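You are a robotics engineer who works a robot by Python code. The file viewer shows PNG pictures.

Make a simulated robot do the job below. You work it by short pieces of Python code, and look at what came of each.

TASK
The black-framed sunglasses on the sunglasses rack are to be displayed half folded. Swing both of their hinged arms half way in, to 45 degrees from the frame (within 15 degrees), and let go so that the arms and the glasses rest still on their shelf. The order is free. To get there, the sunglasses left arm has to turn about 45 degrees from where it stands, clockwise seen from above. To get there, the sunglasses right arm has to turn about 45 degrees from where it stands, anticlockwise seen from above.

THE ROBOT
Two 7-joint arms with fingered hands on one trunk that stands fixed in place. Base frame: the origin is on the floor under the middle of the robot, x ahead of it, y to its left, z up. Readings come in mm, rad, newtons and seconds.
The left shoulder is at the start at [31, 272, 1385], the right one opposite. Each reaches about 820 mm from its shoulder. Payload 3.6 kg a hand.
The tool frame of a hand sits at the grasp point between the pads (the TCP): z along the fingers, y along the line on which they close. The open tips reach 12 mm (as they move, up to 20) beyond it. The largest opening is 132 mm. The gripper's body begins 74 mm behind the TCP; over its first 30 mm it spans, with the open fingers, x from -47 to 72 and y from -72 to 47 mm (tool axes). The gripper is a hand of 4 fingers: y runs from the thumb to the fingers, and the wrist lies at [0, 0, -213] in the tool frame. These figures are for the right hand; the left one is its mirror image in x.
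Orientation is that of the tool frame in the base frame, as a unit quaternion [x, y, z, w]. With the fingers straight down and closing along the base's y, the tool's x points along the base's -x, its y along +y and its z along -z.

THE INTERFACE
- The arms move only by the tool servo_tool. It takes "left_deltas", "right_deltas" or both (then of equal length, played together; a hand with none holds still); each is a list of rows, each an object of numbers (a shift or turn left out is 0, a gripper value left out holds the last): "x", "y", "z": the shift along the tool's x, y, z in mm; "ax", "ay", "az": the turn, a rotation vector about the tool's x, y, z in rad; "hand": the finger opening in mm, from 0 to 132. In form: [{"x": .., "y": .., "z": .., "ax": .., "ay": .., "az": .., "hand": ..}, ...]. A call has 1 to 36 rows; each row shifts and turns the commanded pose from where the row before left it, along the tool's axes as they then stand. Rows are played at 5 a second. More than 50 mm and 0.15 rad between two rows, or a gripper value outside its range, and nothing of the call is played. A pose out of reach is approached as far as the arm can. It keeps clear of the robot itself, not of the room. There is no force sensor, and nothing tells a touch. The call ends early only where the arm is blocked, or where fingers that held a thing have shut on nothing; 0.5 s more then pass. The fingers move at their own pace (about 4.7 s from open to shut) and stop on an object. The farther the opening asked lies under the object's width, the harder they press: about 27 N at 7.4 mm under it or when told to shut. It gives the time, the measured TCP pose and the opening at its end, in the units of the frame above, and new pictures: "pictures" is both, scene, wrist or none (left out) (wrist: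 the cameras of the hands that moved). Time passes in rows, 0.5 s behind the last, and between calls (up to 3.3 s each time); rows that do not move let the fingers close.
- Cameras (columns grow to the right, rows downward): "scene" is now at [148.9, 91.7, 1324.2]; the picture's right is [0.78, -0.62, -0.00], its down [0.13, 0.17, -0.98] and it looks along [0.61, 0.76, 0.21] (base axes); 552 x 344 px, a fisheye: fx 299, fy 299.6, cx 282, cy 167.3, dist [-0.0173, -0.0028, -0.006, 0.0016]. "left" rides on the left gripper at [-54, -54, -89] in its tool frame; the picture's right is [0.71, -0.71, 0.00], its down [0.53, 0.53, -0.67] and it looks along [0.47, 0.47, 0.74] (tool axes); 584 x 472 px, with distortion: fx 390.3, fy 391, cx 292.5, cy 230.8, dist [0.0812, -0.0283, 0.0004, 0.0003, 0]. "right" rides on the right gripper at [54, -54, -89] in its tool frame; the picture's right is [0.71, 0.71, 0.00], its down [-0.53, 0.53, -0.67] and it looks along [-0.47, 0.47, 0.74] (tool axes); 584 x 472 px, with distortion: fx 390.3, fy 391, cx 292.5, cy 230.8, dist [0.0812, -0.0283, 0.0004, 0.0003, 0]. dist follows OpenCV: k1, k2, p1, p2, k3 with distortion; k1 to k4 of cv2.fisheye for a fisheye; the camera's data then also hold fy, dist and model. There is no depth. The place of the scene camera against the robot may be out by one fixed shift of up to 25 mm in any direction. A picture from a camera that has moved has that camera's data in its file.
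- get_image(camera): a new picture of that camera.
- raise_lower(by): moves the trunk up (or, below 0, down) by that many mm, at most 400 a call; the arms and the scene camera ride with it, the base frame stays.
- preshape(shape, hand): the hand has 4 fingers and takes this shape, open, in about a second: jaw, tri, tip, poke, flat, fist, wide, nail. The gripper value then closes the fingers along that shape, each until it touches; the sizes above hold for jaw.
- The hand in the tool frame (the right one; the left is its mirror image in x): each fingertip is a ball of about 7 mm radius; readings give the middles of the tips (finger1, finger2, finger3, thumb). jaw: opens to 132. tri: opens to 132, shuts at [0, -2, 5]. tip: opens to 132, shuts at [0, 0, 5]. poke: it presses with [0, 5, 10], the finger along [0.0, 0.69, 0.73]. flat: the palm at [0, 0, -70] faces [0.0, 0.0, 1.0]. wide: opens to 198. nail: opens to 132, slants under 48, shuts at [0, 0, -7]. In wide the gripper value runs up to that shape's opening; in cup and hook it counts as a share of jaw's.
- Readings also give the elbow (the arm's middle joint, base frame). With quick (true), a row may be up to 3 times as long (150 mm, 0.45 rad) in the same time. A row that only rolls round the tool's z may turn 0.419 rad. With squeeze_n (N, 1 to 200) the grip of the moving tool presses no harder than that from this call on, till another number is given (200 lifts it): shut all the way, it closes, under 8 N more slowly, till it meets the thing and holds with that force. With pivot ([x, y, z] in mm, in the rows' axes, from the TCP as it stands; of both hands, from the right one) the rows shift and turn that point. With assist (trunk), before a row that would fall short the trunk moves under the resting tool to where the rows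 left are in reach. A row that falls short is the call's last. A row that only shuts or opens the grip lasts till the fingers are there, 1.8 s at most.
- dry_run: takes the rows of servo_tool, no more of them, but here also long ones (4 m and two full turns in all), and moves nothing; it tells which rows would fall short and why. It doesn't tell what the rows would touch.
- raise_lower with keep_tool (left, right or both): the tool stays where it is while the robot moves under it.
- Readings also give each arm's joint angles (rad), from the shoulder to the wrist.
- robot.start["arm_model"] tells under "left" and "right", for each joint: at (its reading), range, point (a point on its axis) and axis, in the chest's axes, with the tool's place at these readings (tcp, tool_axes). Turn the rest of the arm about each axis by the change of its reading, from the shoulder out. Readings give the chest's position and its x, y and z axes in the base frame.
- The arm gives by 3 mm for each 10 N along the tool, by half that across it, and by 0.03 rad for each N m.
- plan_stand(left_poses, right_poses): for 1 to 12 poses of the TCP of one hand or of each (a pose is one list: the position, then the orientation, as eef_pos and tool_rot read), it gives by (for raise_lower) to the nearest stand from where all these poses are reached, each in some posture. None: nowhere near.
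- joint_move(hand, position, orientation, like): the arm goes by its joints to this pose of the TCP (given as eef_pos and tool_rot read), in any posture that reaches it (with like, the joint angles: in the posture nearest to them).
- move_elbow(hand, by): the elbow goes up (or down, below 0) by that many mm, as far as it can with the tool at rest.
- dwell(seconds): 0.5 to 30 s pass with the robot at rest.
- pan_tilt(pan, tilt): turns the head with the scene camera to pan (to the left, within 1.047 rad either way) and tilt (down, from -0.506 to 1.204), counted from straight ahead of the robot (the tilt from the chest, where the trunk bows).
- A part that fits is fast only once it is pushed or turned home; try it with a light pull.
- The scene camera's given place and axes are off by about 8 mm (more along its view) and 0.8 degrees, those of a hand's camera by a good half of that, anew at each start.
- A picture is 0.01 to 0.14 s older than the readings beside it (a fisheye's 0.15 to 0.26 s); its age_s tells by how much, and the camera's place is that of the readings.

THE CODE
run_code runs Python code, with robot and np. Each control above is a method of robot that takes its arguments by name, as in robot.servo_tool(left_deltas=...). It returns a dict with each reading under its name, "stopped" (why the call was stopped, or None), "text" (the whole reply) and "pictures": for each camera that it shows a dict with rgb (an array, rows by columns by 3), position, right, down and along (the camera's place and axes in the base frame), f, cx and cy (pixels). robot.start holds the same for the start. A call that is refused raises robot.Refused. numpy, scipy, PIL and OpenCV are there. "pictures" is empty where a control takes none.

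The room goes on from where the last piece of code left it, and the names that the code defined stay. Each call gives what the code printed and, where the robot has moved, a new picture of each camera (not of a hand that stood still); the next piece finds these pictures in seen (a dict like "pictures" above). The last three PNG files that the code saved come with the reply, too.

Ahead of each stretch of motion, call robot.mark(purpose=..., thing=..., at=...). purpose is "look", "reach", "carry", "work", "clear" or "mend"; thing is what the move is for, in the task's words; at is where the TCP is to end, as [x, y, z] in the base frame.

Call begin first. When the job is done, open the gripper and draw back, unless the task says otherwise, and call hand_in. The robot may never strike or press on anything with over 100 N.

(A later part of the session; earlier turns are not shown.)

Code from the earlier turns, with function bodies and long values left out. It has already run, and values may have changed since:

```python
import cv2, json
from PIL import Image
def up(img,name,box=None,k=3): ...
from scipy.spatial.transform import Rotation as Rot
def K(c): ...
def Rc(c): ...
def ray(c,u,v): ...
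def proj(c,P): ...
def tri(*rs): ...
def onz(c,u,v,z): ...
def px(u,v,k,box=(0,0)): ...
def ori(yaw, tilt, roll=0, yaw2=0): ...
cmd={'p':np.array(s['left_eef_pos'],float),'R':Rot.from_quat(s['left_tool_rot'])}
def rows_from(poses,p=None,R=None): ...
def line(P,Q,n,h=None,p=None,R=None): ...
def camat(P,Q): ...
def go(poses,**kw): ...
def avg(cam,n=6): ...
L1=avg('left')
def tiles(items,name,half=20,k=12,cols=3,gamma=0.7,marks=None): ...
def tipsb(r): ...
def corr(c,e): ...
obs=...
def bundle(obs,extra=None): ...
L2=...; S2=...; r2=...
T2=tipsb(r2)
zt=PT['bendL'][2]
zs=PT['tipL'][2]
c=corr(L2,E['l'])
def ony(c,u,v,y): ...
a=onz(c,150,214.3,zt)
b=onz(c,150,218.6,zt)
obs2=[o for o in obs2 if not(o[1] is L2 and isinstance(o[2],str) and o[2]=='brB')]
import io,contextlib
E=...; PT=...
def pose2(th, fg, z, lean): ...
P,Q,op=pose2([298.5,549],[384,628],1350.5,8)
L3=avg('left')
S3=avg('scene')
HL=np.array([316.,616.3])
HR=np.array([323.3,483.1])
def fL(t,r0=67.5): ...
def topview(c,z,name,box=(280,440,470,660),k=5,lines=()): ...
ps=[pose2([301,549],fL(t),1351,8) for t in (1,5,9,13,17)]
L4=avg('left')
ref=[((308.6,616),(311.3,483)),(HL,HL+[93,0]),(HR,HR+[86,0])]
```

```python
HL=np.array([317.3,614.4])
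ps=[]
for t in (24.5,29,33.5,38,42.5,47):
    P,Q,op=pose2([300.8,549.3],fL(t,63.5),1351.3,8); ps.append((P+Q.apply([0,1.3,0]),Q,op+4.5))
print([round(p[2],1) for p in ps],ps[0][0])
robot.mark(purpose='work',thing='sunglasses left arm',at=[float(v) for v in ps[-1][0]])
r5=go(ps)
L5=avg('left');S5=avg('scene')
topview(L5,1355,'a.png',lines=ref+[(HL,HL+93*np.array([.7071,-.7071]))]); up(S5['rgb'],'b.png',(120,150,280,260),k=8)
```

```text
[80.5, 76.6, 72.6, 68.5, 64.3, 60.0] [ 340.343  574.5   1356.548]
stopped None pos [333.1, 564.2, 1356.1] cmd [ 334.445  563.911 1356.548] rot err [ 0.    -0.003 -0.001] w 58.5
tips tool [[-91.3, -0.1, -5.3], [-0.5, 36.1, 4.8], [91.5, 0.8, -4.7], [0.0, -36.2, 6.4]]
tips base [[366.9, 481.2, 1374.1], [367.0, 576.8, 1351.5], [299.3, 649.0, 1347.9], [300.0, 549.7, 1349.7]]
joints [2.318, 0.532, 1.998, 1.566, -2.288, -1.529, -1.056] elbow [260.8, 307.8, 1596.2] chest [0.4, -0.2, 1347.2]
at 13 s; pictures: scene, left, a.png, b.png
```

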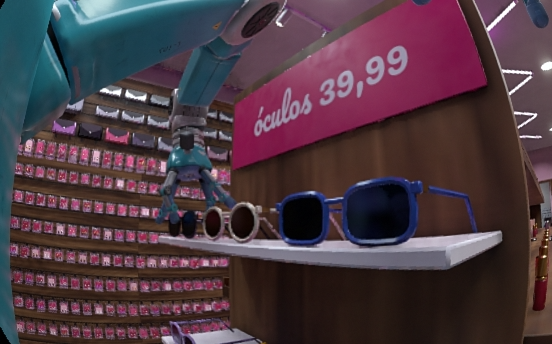

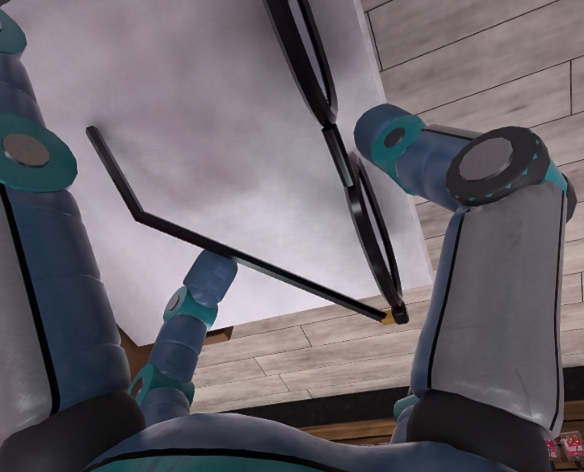

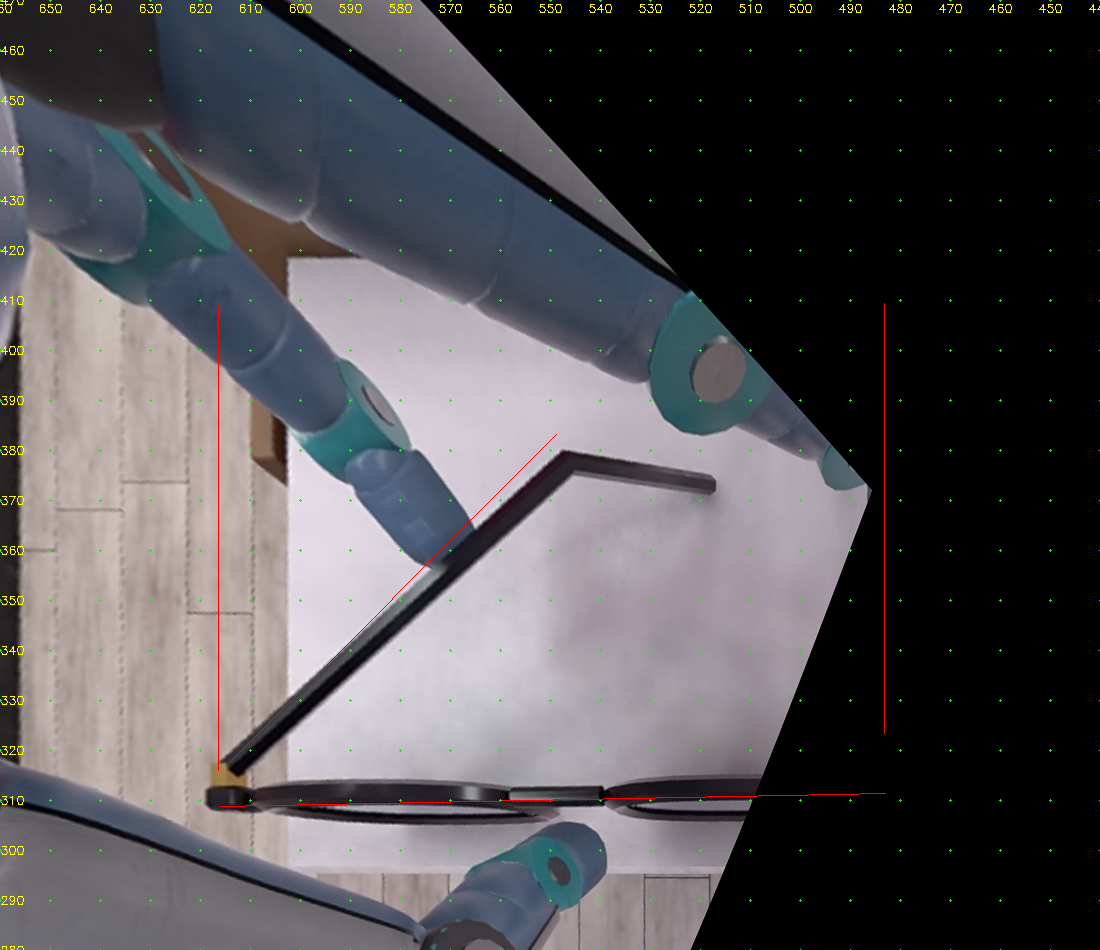

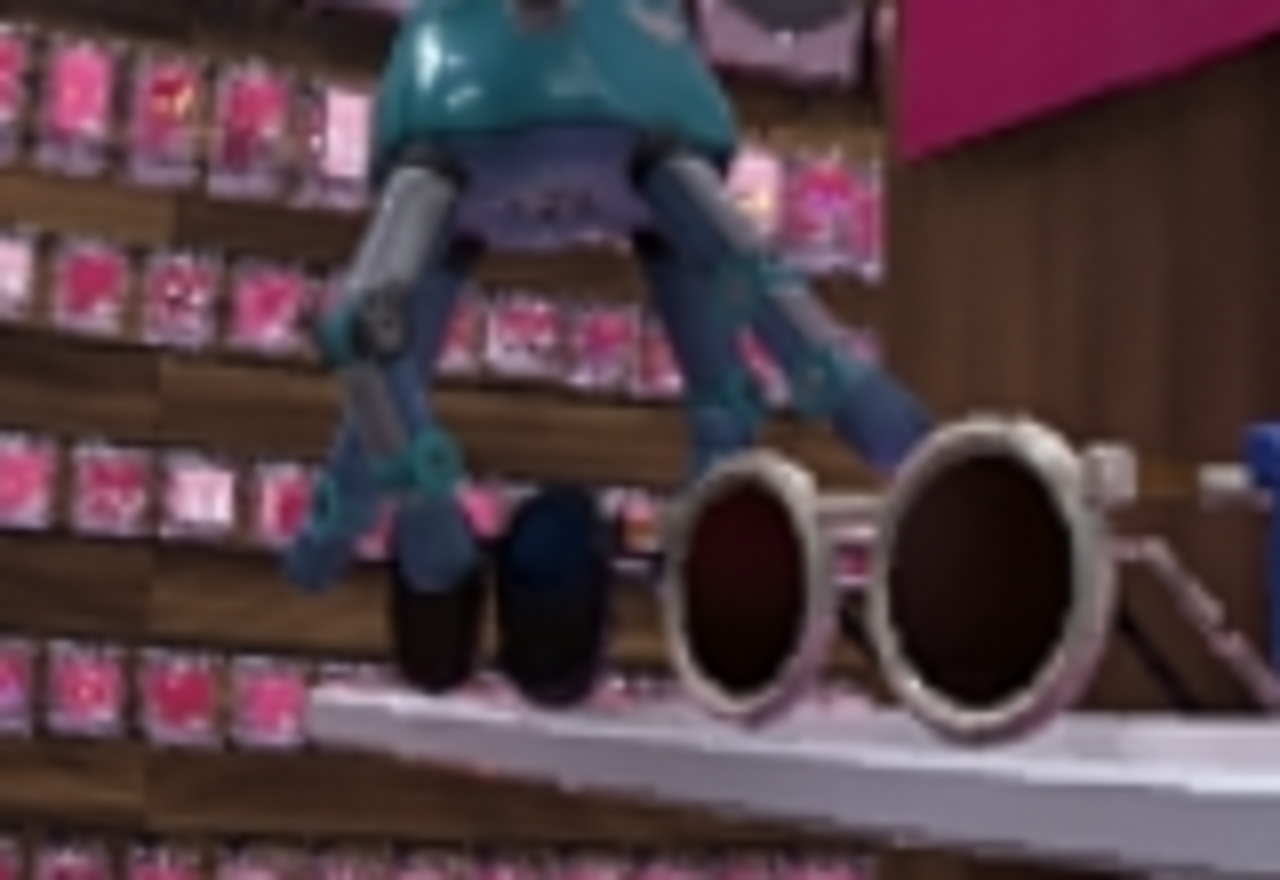

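```python
def sm(t): t=min(1,max(0,t)); return t*t*(3-2*t)
thE=np.array([298.5,549]); fgE=np.array([385,469.5]); dE=fgE-thE
psi0=np.degrees(np.arctan2(*(fL(47,63.5)-[300.8,549.3])[::-1])); psiE=np.degrees(np.arctan2(dE[1],dE[0])); DE=np.linalg.norm(dE)
ps=[];N=17
for i in range(1,N+1):
    D=min(DE,74+5*i); psi=psi0+(psiE-psi0)*sm((i-4)/(N-4)); z=1351.3+32*sm((i-1.5)/6)
    th=np.array([299.9,549])+(thE-[299.9,549])*sm(i/2)-np.array([2.5,0])*np.sin(np.pi*min(1,i/12))
    ps.append(pose2(th,th+D*np.array([np.cos(np.radians(psi)),np.sin(np.radians(psi))]),z,8+3*sm((i-3)/(N-3))))
for P,Q,op in ps: print(P.round(),round(op),'f1',(P+Q.apply([-93.7,0,-6])).round(),'f2',(P+Q.apply([0,op/2+7,5])).round(),'f3',(P+Q.apply([93.6,0,-6.8])).round())
robot.mark(purpose='reach',thing='sunglasses right arm',at=[float(v) for v in ps[-1][0]])
r6=go(ps)
L6=avg('left');S6=avg('scene')
topview(L6,1355,'a.png',box=(280,420,470,640),lines=ref); up(S6['rgb'],'b.png',(120,150,280,260),k=8)
```

```text
[ 335.  565. 1357.] 65 f1 [ 370.  480. 1376.] f2 [ 372.  579. 1352.] f3 [ 300.  652. 1350.]
[ 336.  566. 1357.] 70 f1 [ 371.  481. 1376.] f2 [ 375.  581. 1352.] f3 [ 301.  652. 1351.]
[ 338.  567. 1362.] 75 f1 [ 373.  482. 1381.] f2 [ 380.  583. 1357.] f3 [ 303.  653. 1355.]
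[ 340.  568. 1369.] 80 f1 [ 375.  483. 1388.] f2 [ 384.  585. 1364.] f3 [ 305.  654. 1362.]
[ 343.  568. 1377.] 85 f1 [ 376.  482. 1396.] f2 [ 389.  585. 1372.] f3 [ 309.  655. 1370.]
[ 346.  566. 1384.] 90 f1 [ 374.  479. 1403.] f2 [ 395.  582. 1379.] f3 [ 317.  655. 1377.]
[ 349.  563. 1388.] 95 f1 [ 371.  473. 1408.] f2 [ 403.  575. 1383.] f3 [ 328.  654. 1381.]
[ 353.  557. 1389.] 100 f1 [ 366.  467. 1409.] f2 [ 410.  564. 1384.] f3 [ 341.  650. 1381.]
[ 356.  551. 1389.] 103 f1 [ 357.  459. 1409.] f2 [ 415.  551. 1384.] f3 [ 355.  644. 1380.]
[ 356.  543. 1389.] 103 f1 [ 346.  452. 1410.] f2 [ 415.  536. 1384.] f3 [ 367.  636. 1380.]
[ 356.  536. 1389.] 103 f1 [ 334.  447. 1410.] f2 [ 413.  521. 1384.] f3 [ 378.  626. 1379.]
[ 354.  528. 1389.] 103 f1 [ 321.  443. 1411.] f2 [ 409.  506. 1384.] f3 [ 388.  615. 1379.]
[ 351.  522. 1389.] 103 f1 [ 309.  442. 1411.] f2 [ 403.  494. 1384.] f3 [ 395.  604. 1378.]
[ 348.  517. 1389.] 103 f1 [ 298.  441. 1412.] f2 [ 397.  483. 1384.] f3 [ 400.  594. 1378.]
[ 346.  513. 1389.] 103 f1 [ 289.  442. 1412.] f2 [ 391.  476. 1384.] f3 [ 404.  586. 1378.]
[ 344.  510. 1389.] 103 f1 [ 283.  442. 1412.] f2 [ 387.  471. 1384.] f3 [ 405.  580. 1377.]
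[ 343.  510. 1389.] 103 f1 [ 281.  443. 1412.] f2 [ 385.  469. 1384.] f3 [ 406.  578. 1377.]
stopped None pos [340.6, 508.9, 1387.9] cmd [ 342.876  509.589 1388.503] rot err [ 0.003 -0.    -0.003] w 103.2
tips tool [[-90.3, -0.1, -3.3], [-0.4, 59.2, 6.1], [88.8, 0.1, -4.0], [0.0, -58.4, 5.5]]
tips base [[280.8, 444.3, 1408.1], [383.0, 467.6, 1381.9], [400.4, 573.4, 1375.1], [297.0, 547.8, 1382.6]]
joints [2.391, 0.429, 2.091, 1.504, -2.484, -1.642, -1.977] elbow [253.1, 271.9, 1604.5] chest [0.8, -0.5, 1346.9]
at 17 s; pictures: scene, left, a.png, b.png
```

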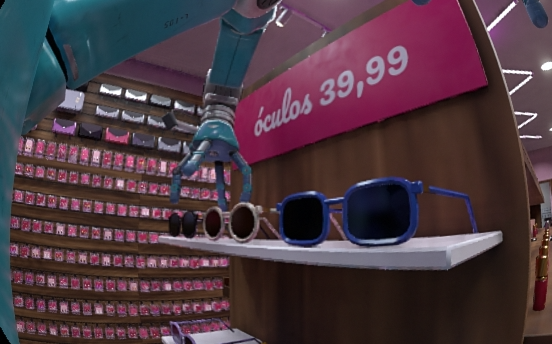

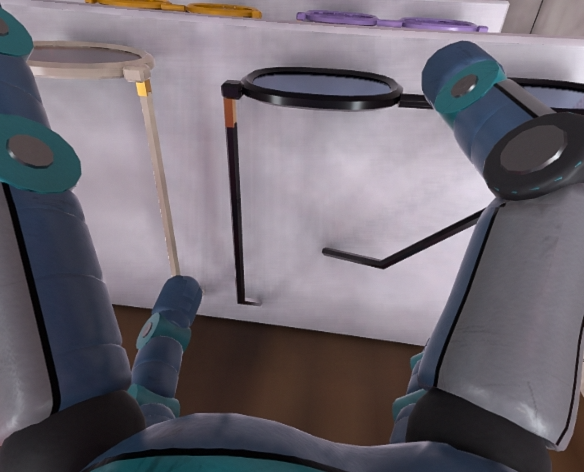

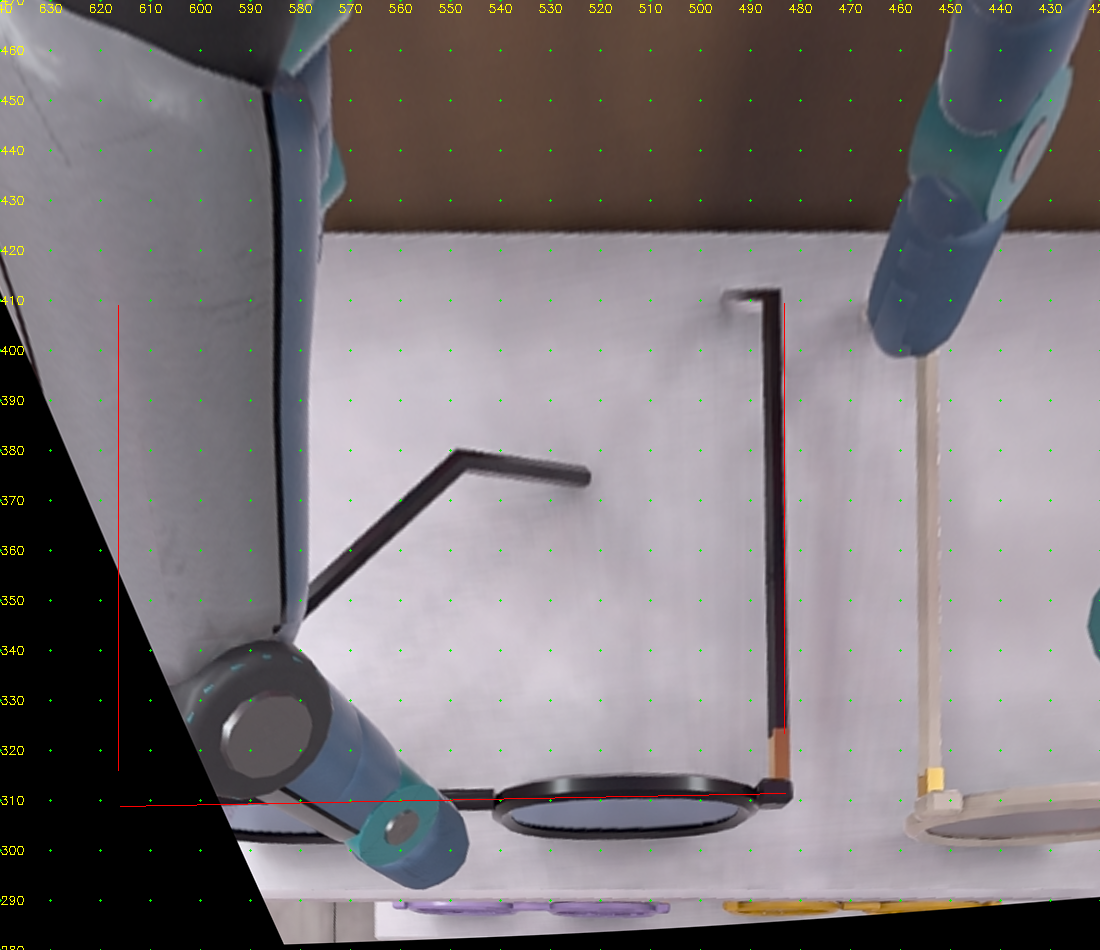

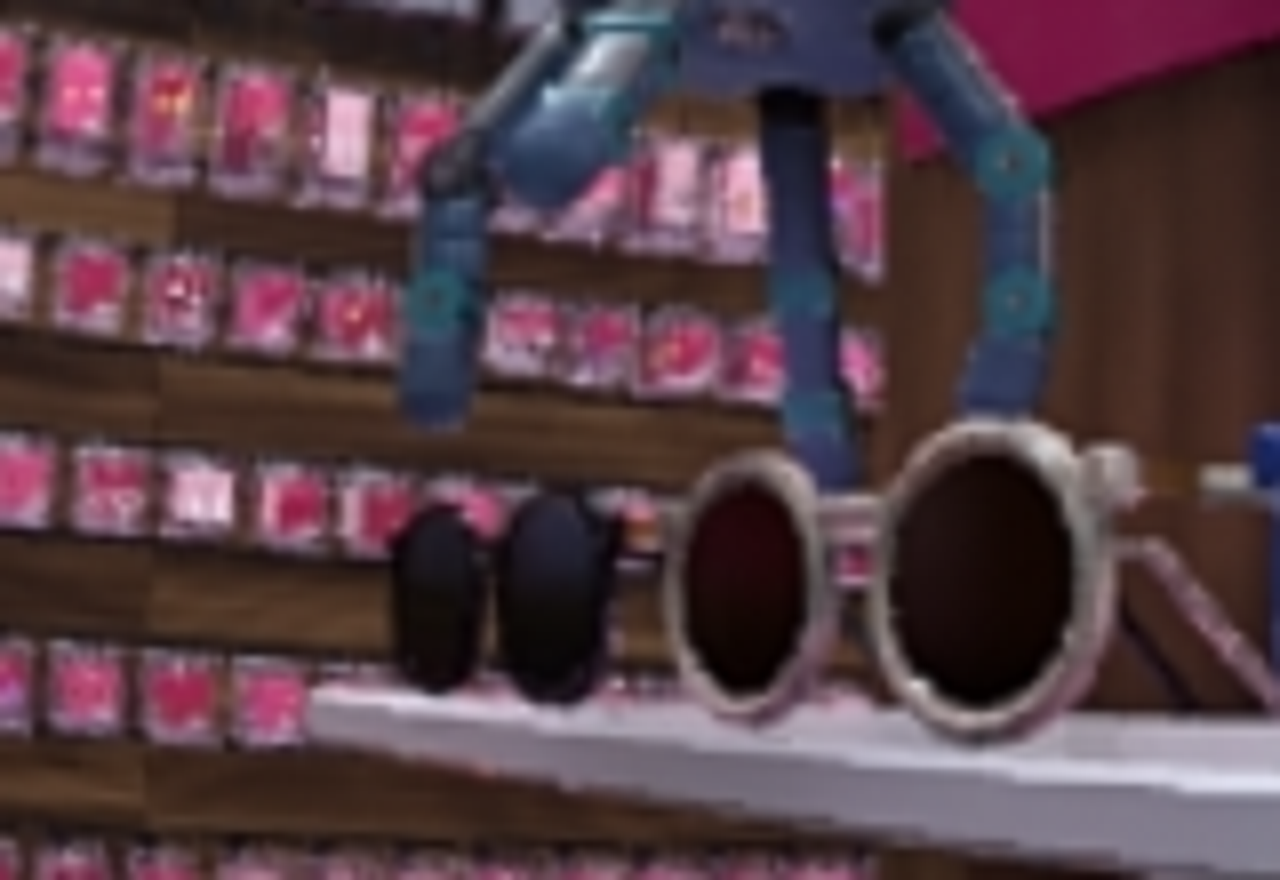

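```python
cmd['p']=cmd['p']+np.array([-1.2,-0.3,-0.5])
HR=np.array([323.5,483.5])
def fR(t,r0=61):
    a=np.radians(t); r=r0-7*a*0.5
    return HR+r*np.array([np.cos(a),np.sin(a)])+8.6*np.array([np.sin(a),-np.cos(a)])
P,Q,op=pose2([298,549.5],[385,471],1351.5,11)
robot.mark(purpose='reach',thing='sunglasses right arm',at=[float(v) for v in P])
r7=go(line(P,Q,7))
T=tipsb(r7)
if r7['stopped'] is None and np.linalg.norm(T[1]-[385,471,1351.5])<3.5:
    ps=[]
    for t in (3,8,13,18,23,28):
        P,Q,op=pose2([300.2,549.5],fR(t),1351.5,11); ps.append((P+Q.apply([0,0.7,0]),Q,op+2.5))
    print([round(p[2],1) for p in ps])
    robot.mark(purpose='work',thing='sunglasses right arm',at=[float(v) for v in ps[-1][0]])
    r8=go(ps)
L8=avg('left');S8=avg('scene')
topview(L8,1355,'a.png',box=(280,420,470,640),lines=ref); up(S8['rgb'],'b.png',(120,150,280,260),k=8)
```

```text
stopped None pos [342.2, 511.4, 1357.4] cmd [ 342.623  510.599 1356.703] rot err [ 0.004  0.    -0.001] w 103.2
tips tool [[-90.3, -0.1, -3.3], [-0.4, 59.2, 6.1], [88.8, 0.1, -4.0], [0.0, -58.4, 5.5]]
tips base [[283.1, 446.1, 1377.6], [385.1, 470.6, 1351.3], [401.3, 576.6, 1344.6], [298.2, 549.8, 1352.2]]
joints [2.314, 0.401, 2.073, 1.564, -2.403, -1.604, -2.03] elbow [269.9, 267.3, 1587.1] chest [0.3, -0.4, 1346.9]
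[99.1, 95.7, 92.1, 88.4, 84.5, 80.4]
stopped None pos [341.4, 527.6, 1358.7] cmd [ 341.674  526.85  1356.703] rot err [-0.002 -0.001 -0.002] w 80.1
tips tool [[-93.4, -0.3, -6.9], [0.0, 46.0, 5.1], [93.5, -0.1, -6.8], [-0.2, -48.1, 4.9]]
tips base [[296.0, 449.5, 1383.4], [380.8, 503.8, 1353.8], [387.8, 608.3, 1347.4], [299.2, 550.6, 1353.8]]
joints [2.274, 0.447, 2.023, 1.524, -2.351, -1.649, -1.871] elbow [276.2, 285.3, 1581.4] chest [0.3, -0.3, 1346.9]
at 21 s; pictures: scene, left, a.png, b.png
```

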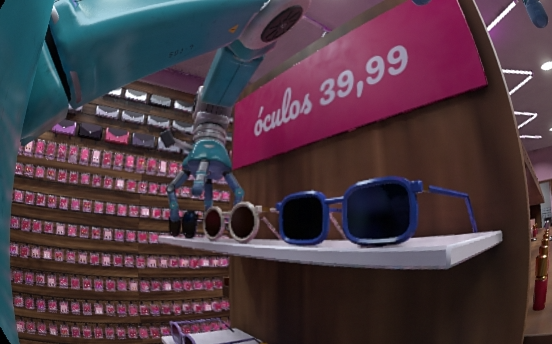

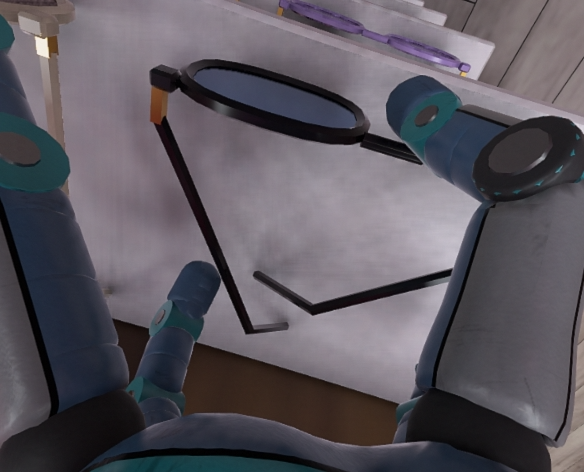

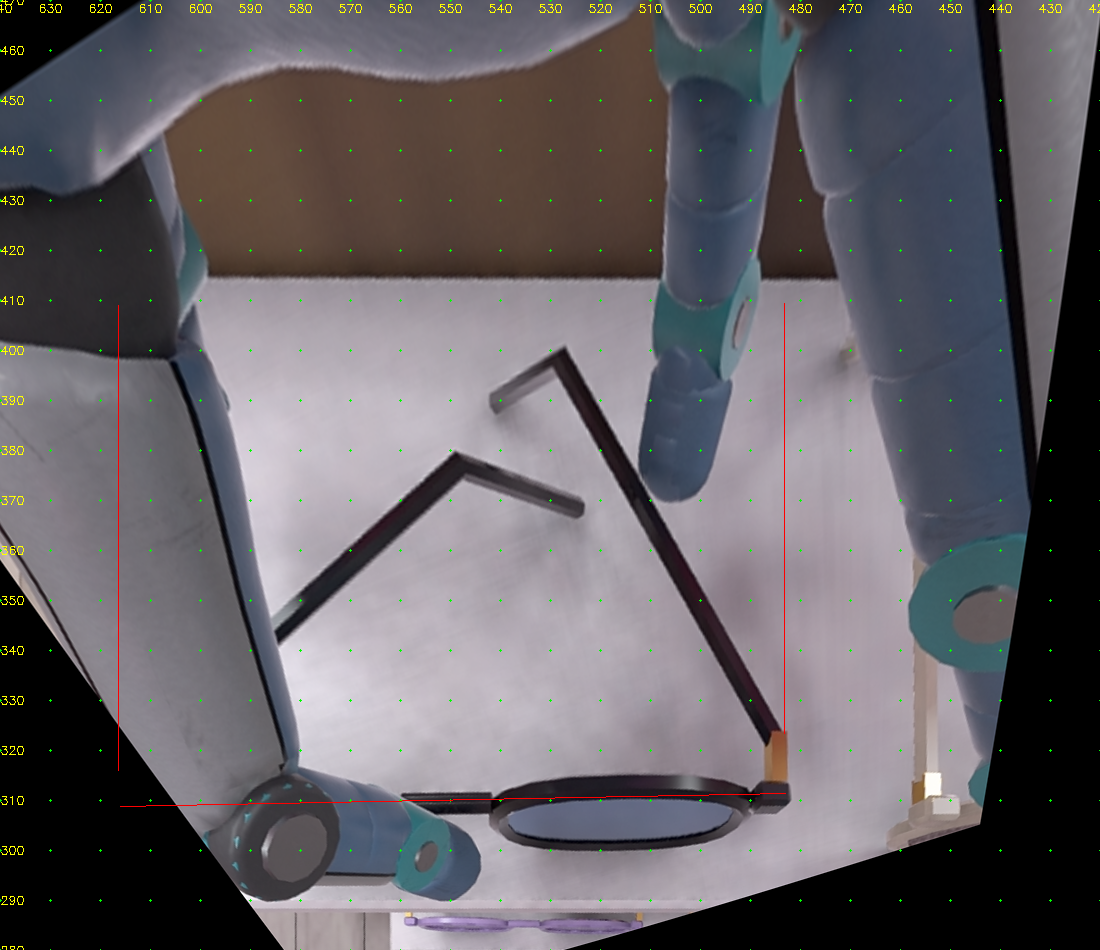

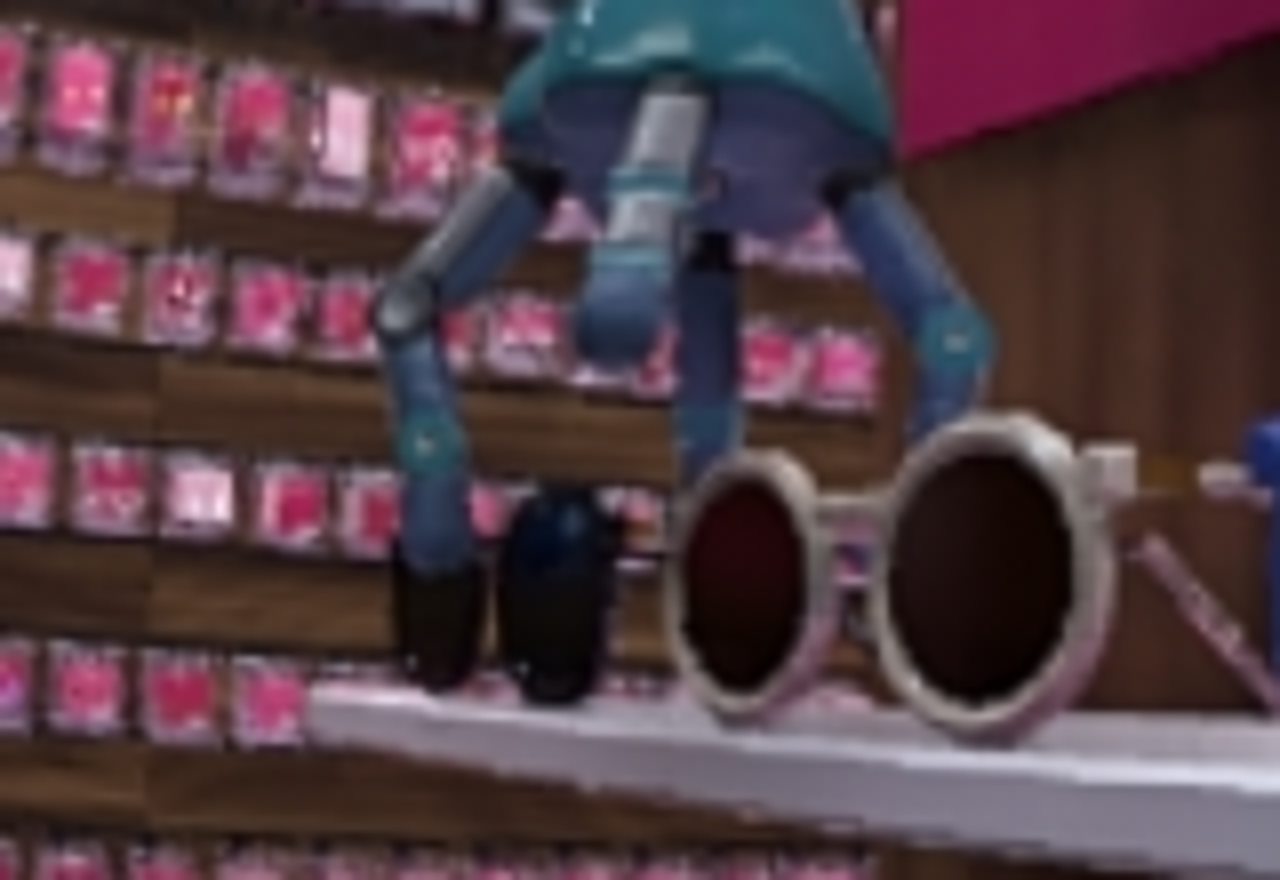

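```python
ps=[]
for t in (32.4,36.8,41):
    P,Q,op=pose2([300.2,549.5],fR(t),1350.8,11); ps.append((P+Q.apply([0,0.7,0]),Q,op+2.5))
print([round(p[2],1) for p in ps])
robot.mark(purpose='work',thing='sunglasses right arm',at=[float(v) for v in ps[-1][0]])
r9=go(ps)
L9=avg('left')
topview(L9,1355,'a.png',box=(280,420,470,640),lines=ref); up(L9['rgb'],'b.png',(130,40,480,380),k=3)
```

```text
[76.7, 72.9, 69.2]
stopped None pos [338.3, 531.7, 1357.4] cmd [ 338.35   532.81  1356.003] rot err [-0.     0.002 -0.002] w 64.1
tips tool [[-94.3, 0.8, -6.1], [-0.1, 37.1, 5.0], [93.9, -0.1, -7.2], [-0.2, -39.3, 4.9]]
tips base [[300.3, 448.6, 1381.5], [371.4, 515.0, 1352.4], [377.9, 616.4, 1346.4], [302.2, 547.4, 1352.7]]
joints [2.258, 0.459, 2.004, 1.524, -2.332, -1.658, -1.815] elbow [273.7, 289.9, 1578.3] chest [0.4, -0.3, 1346.9]
at 22 s; pictures: scene, left, a.png, b.png
```

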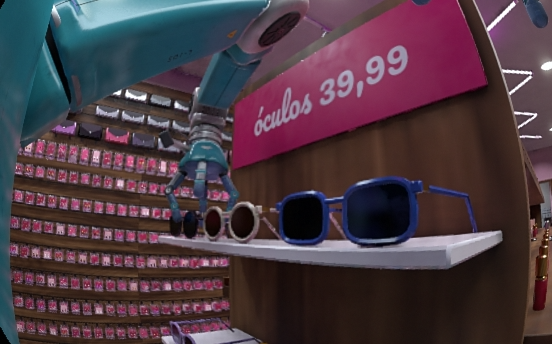

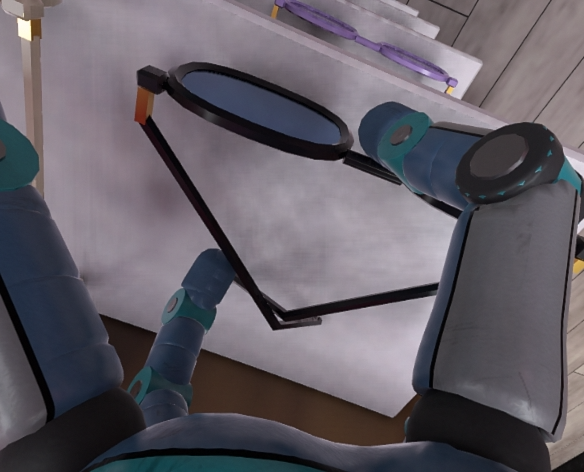

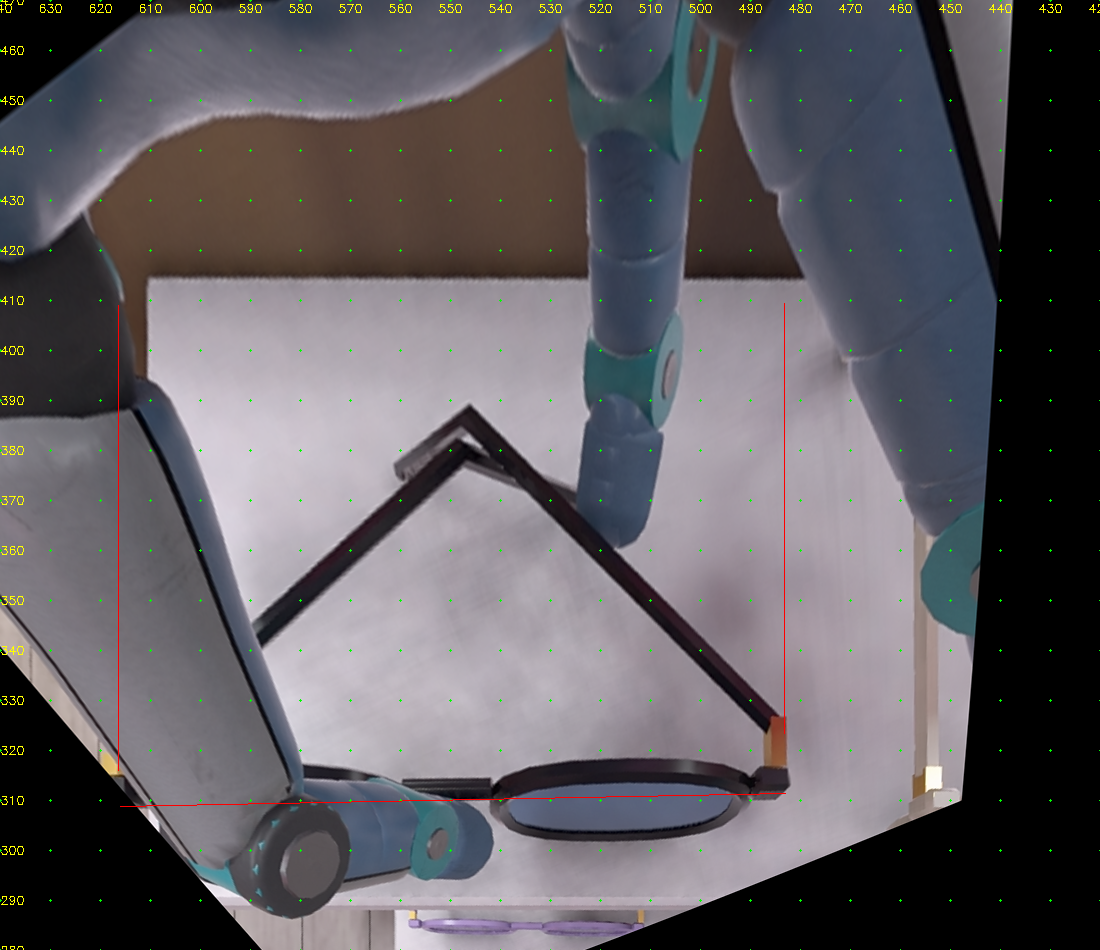

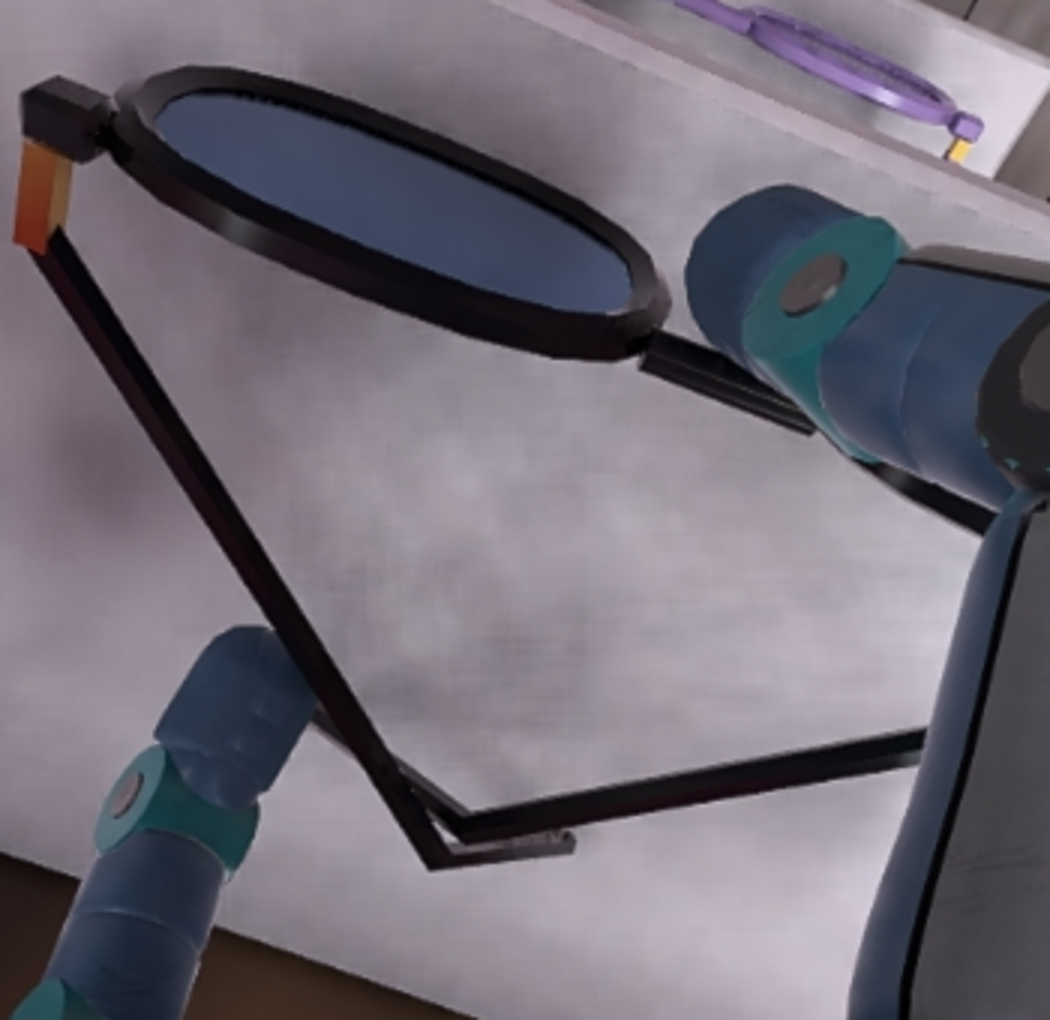

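```python
P0,Q0=cmd['p'].copy(),cmd['R']; PE=np.array([300,520,1490.]); QE=ori(-105,3)
print(proj(camat(PE,QE),[[311,617,1355],[314,484,1355],[388,546,1355],[410,567,1322]]).round())
a=(Q0.inv()*QE).as_rotvec(); ps=[];N=16
for i in range(1,N+1):
    P=P0.copy(); P[2]+=(PE[2]-P0[2])*sm((i-2.5)/(N-2.5)); w=sm((i-6)/(N-6)); P[:2]+=(PE-P0)[:2]*w
    ps.append((P,Q0*Rot.from_rotvec(a*w),min(132,69+5*i)))
robot.mark(purpose='clear',thing='black-framed sunglasses',at=[float(v) for v in PE])
r10=go(ps)
L10=avg('left');S10=avg('scene')
topview(L10,1355,'a.png',box=(280,420,470,640),lines=ref); up(S10['rgb'],'b.png',(140,160,520,280),k=4)
```

```text
[[423. 144.]
 [227.  35.]
 [268. 182.]
 [281. 186.]]
stopped None pos [299.0, 519.8, 1491.2] cmd [ 300.  520. 1490.] rot err [-0.004  0.002 -0.006] w 131.3
tips tool [[-95.9, 0.0, -9.2], [-0.1, 72.5, 5.3], [95.8, -0.3, -9.4], [-0.1, -73.2, 5.5]]
tips base [[273.1, 427.4, 1499.5], [369.1, 500.5, 1489.5], [323.6, 612.3, 1501.5], [228.8, 539.1, 1482.0]]
joints [2.484, 0.367, 1.761, 1.497, -2.407, -1.754, -1.674] elbow [225.7, 250.6, 1626.9] chest [0.4, -0.2, 1347.4]
at 26 s; pictures: scene, left, a.png, b.png
```

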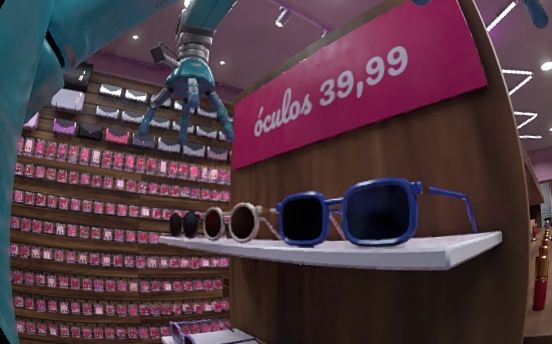

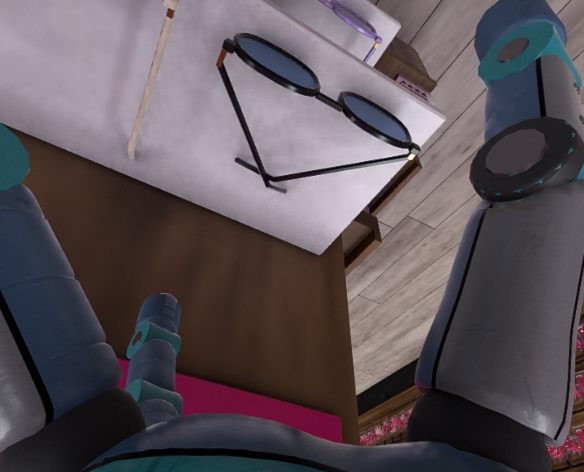

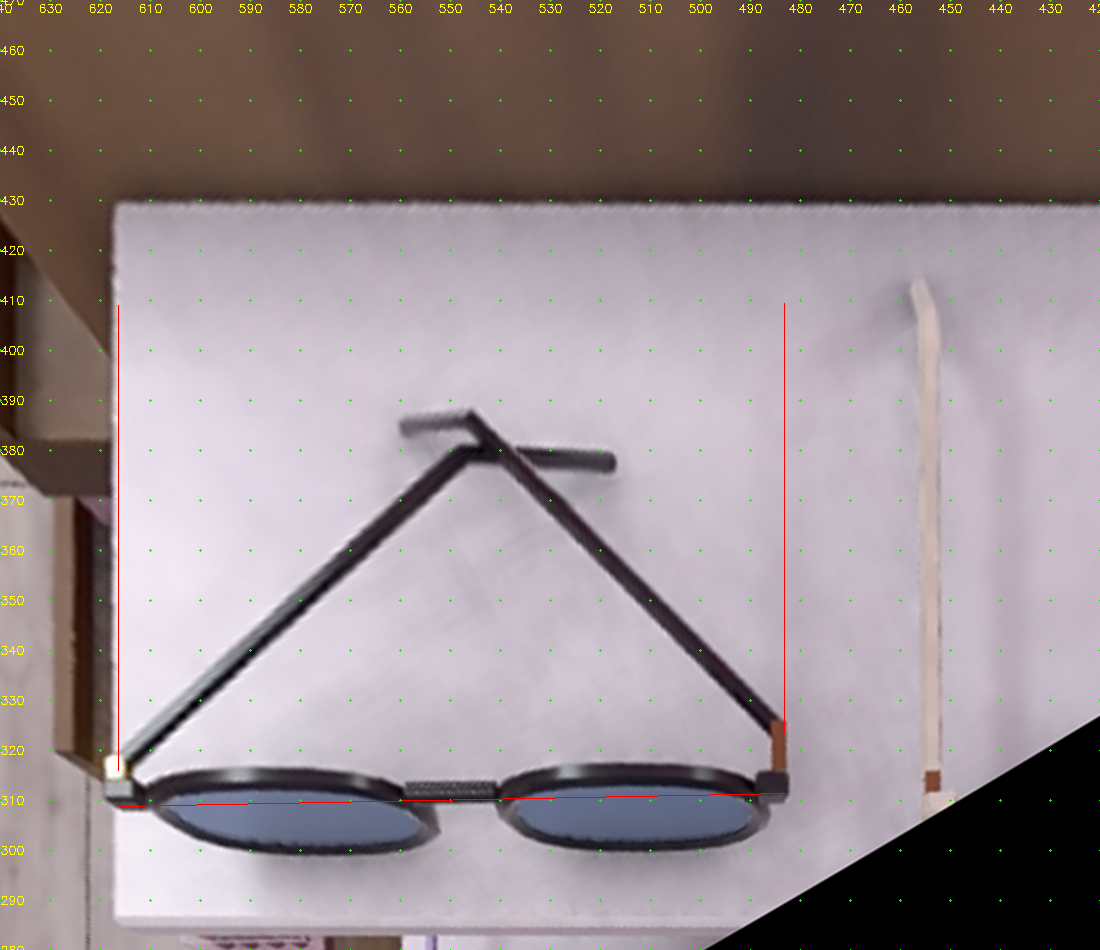

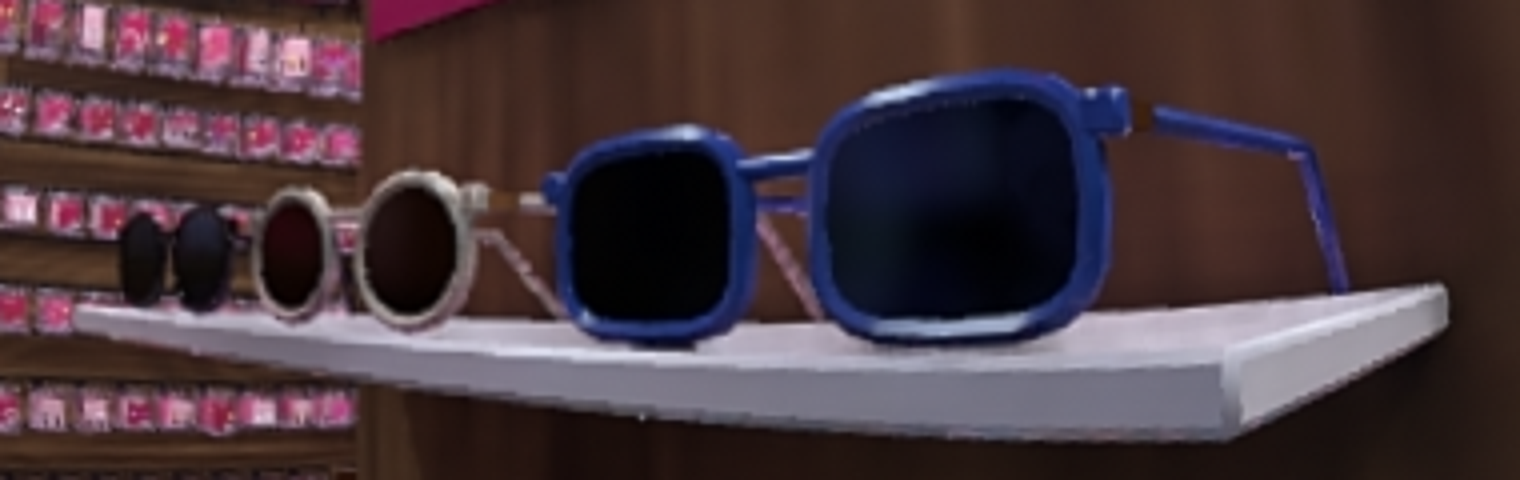

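Request:
hand_in()

```text
Handed in.
```

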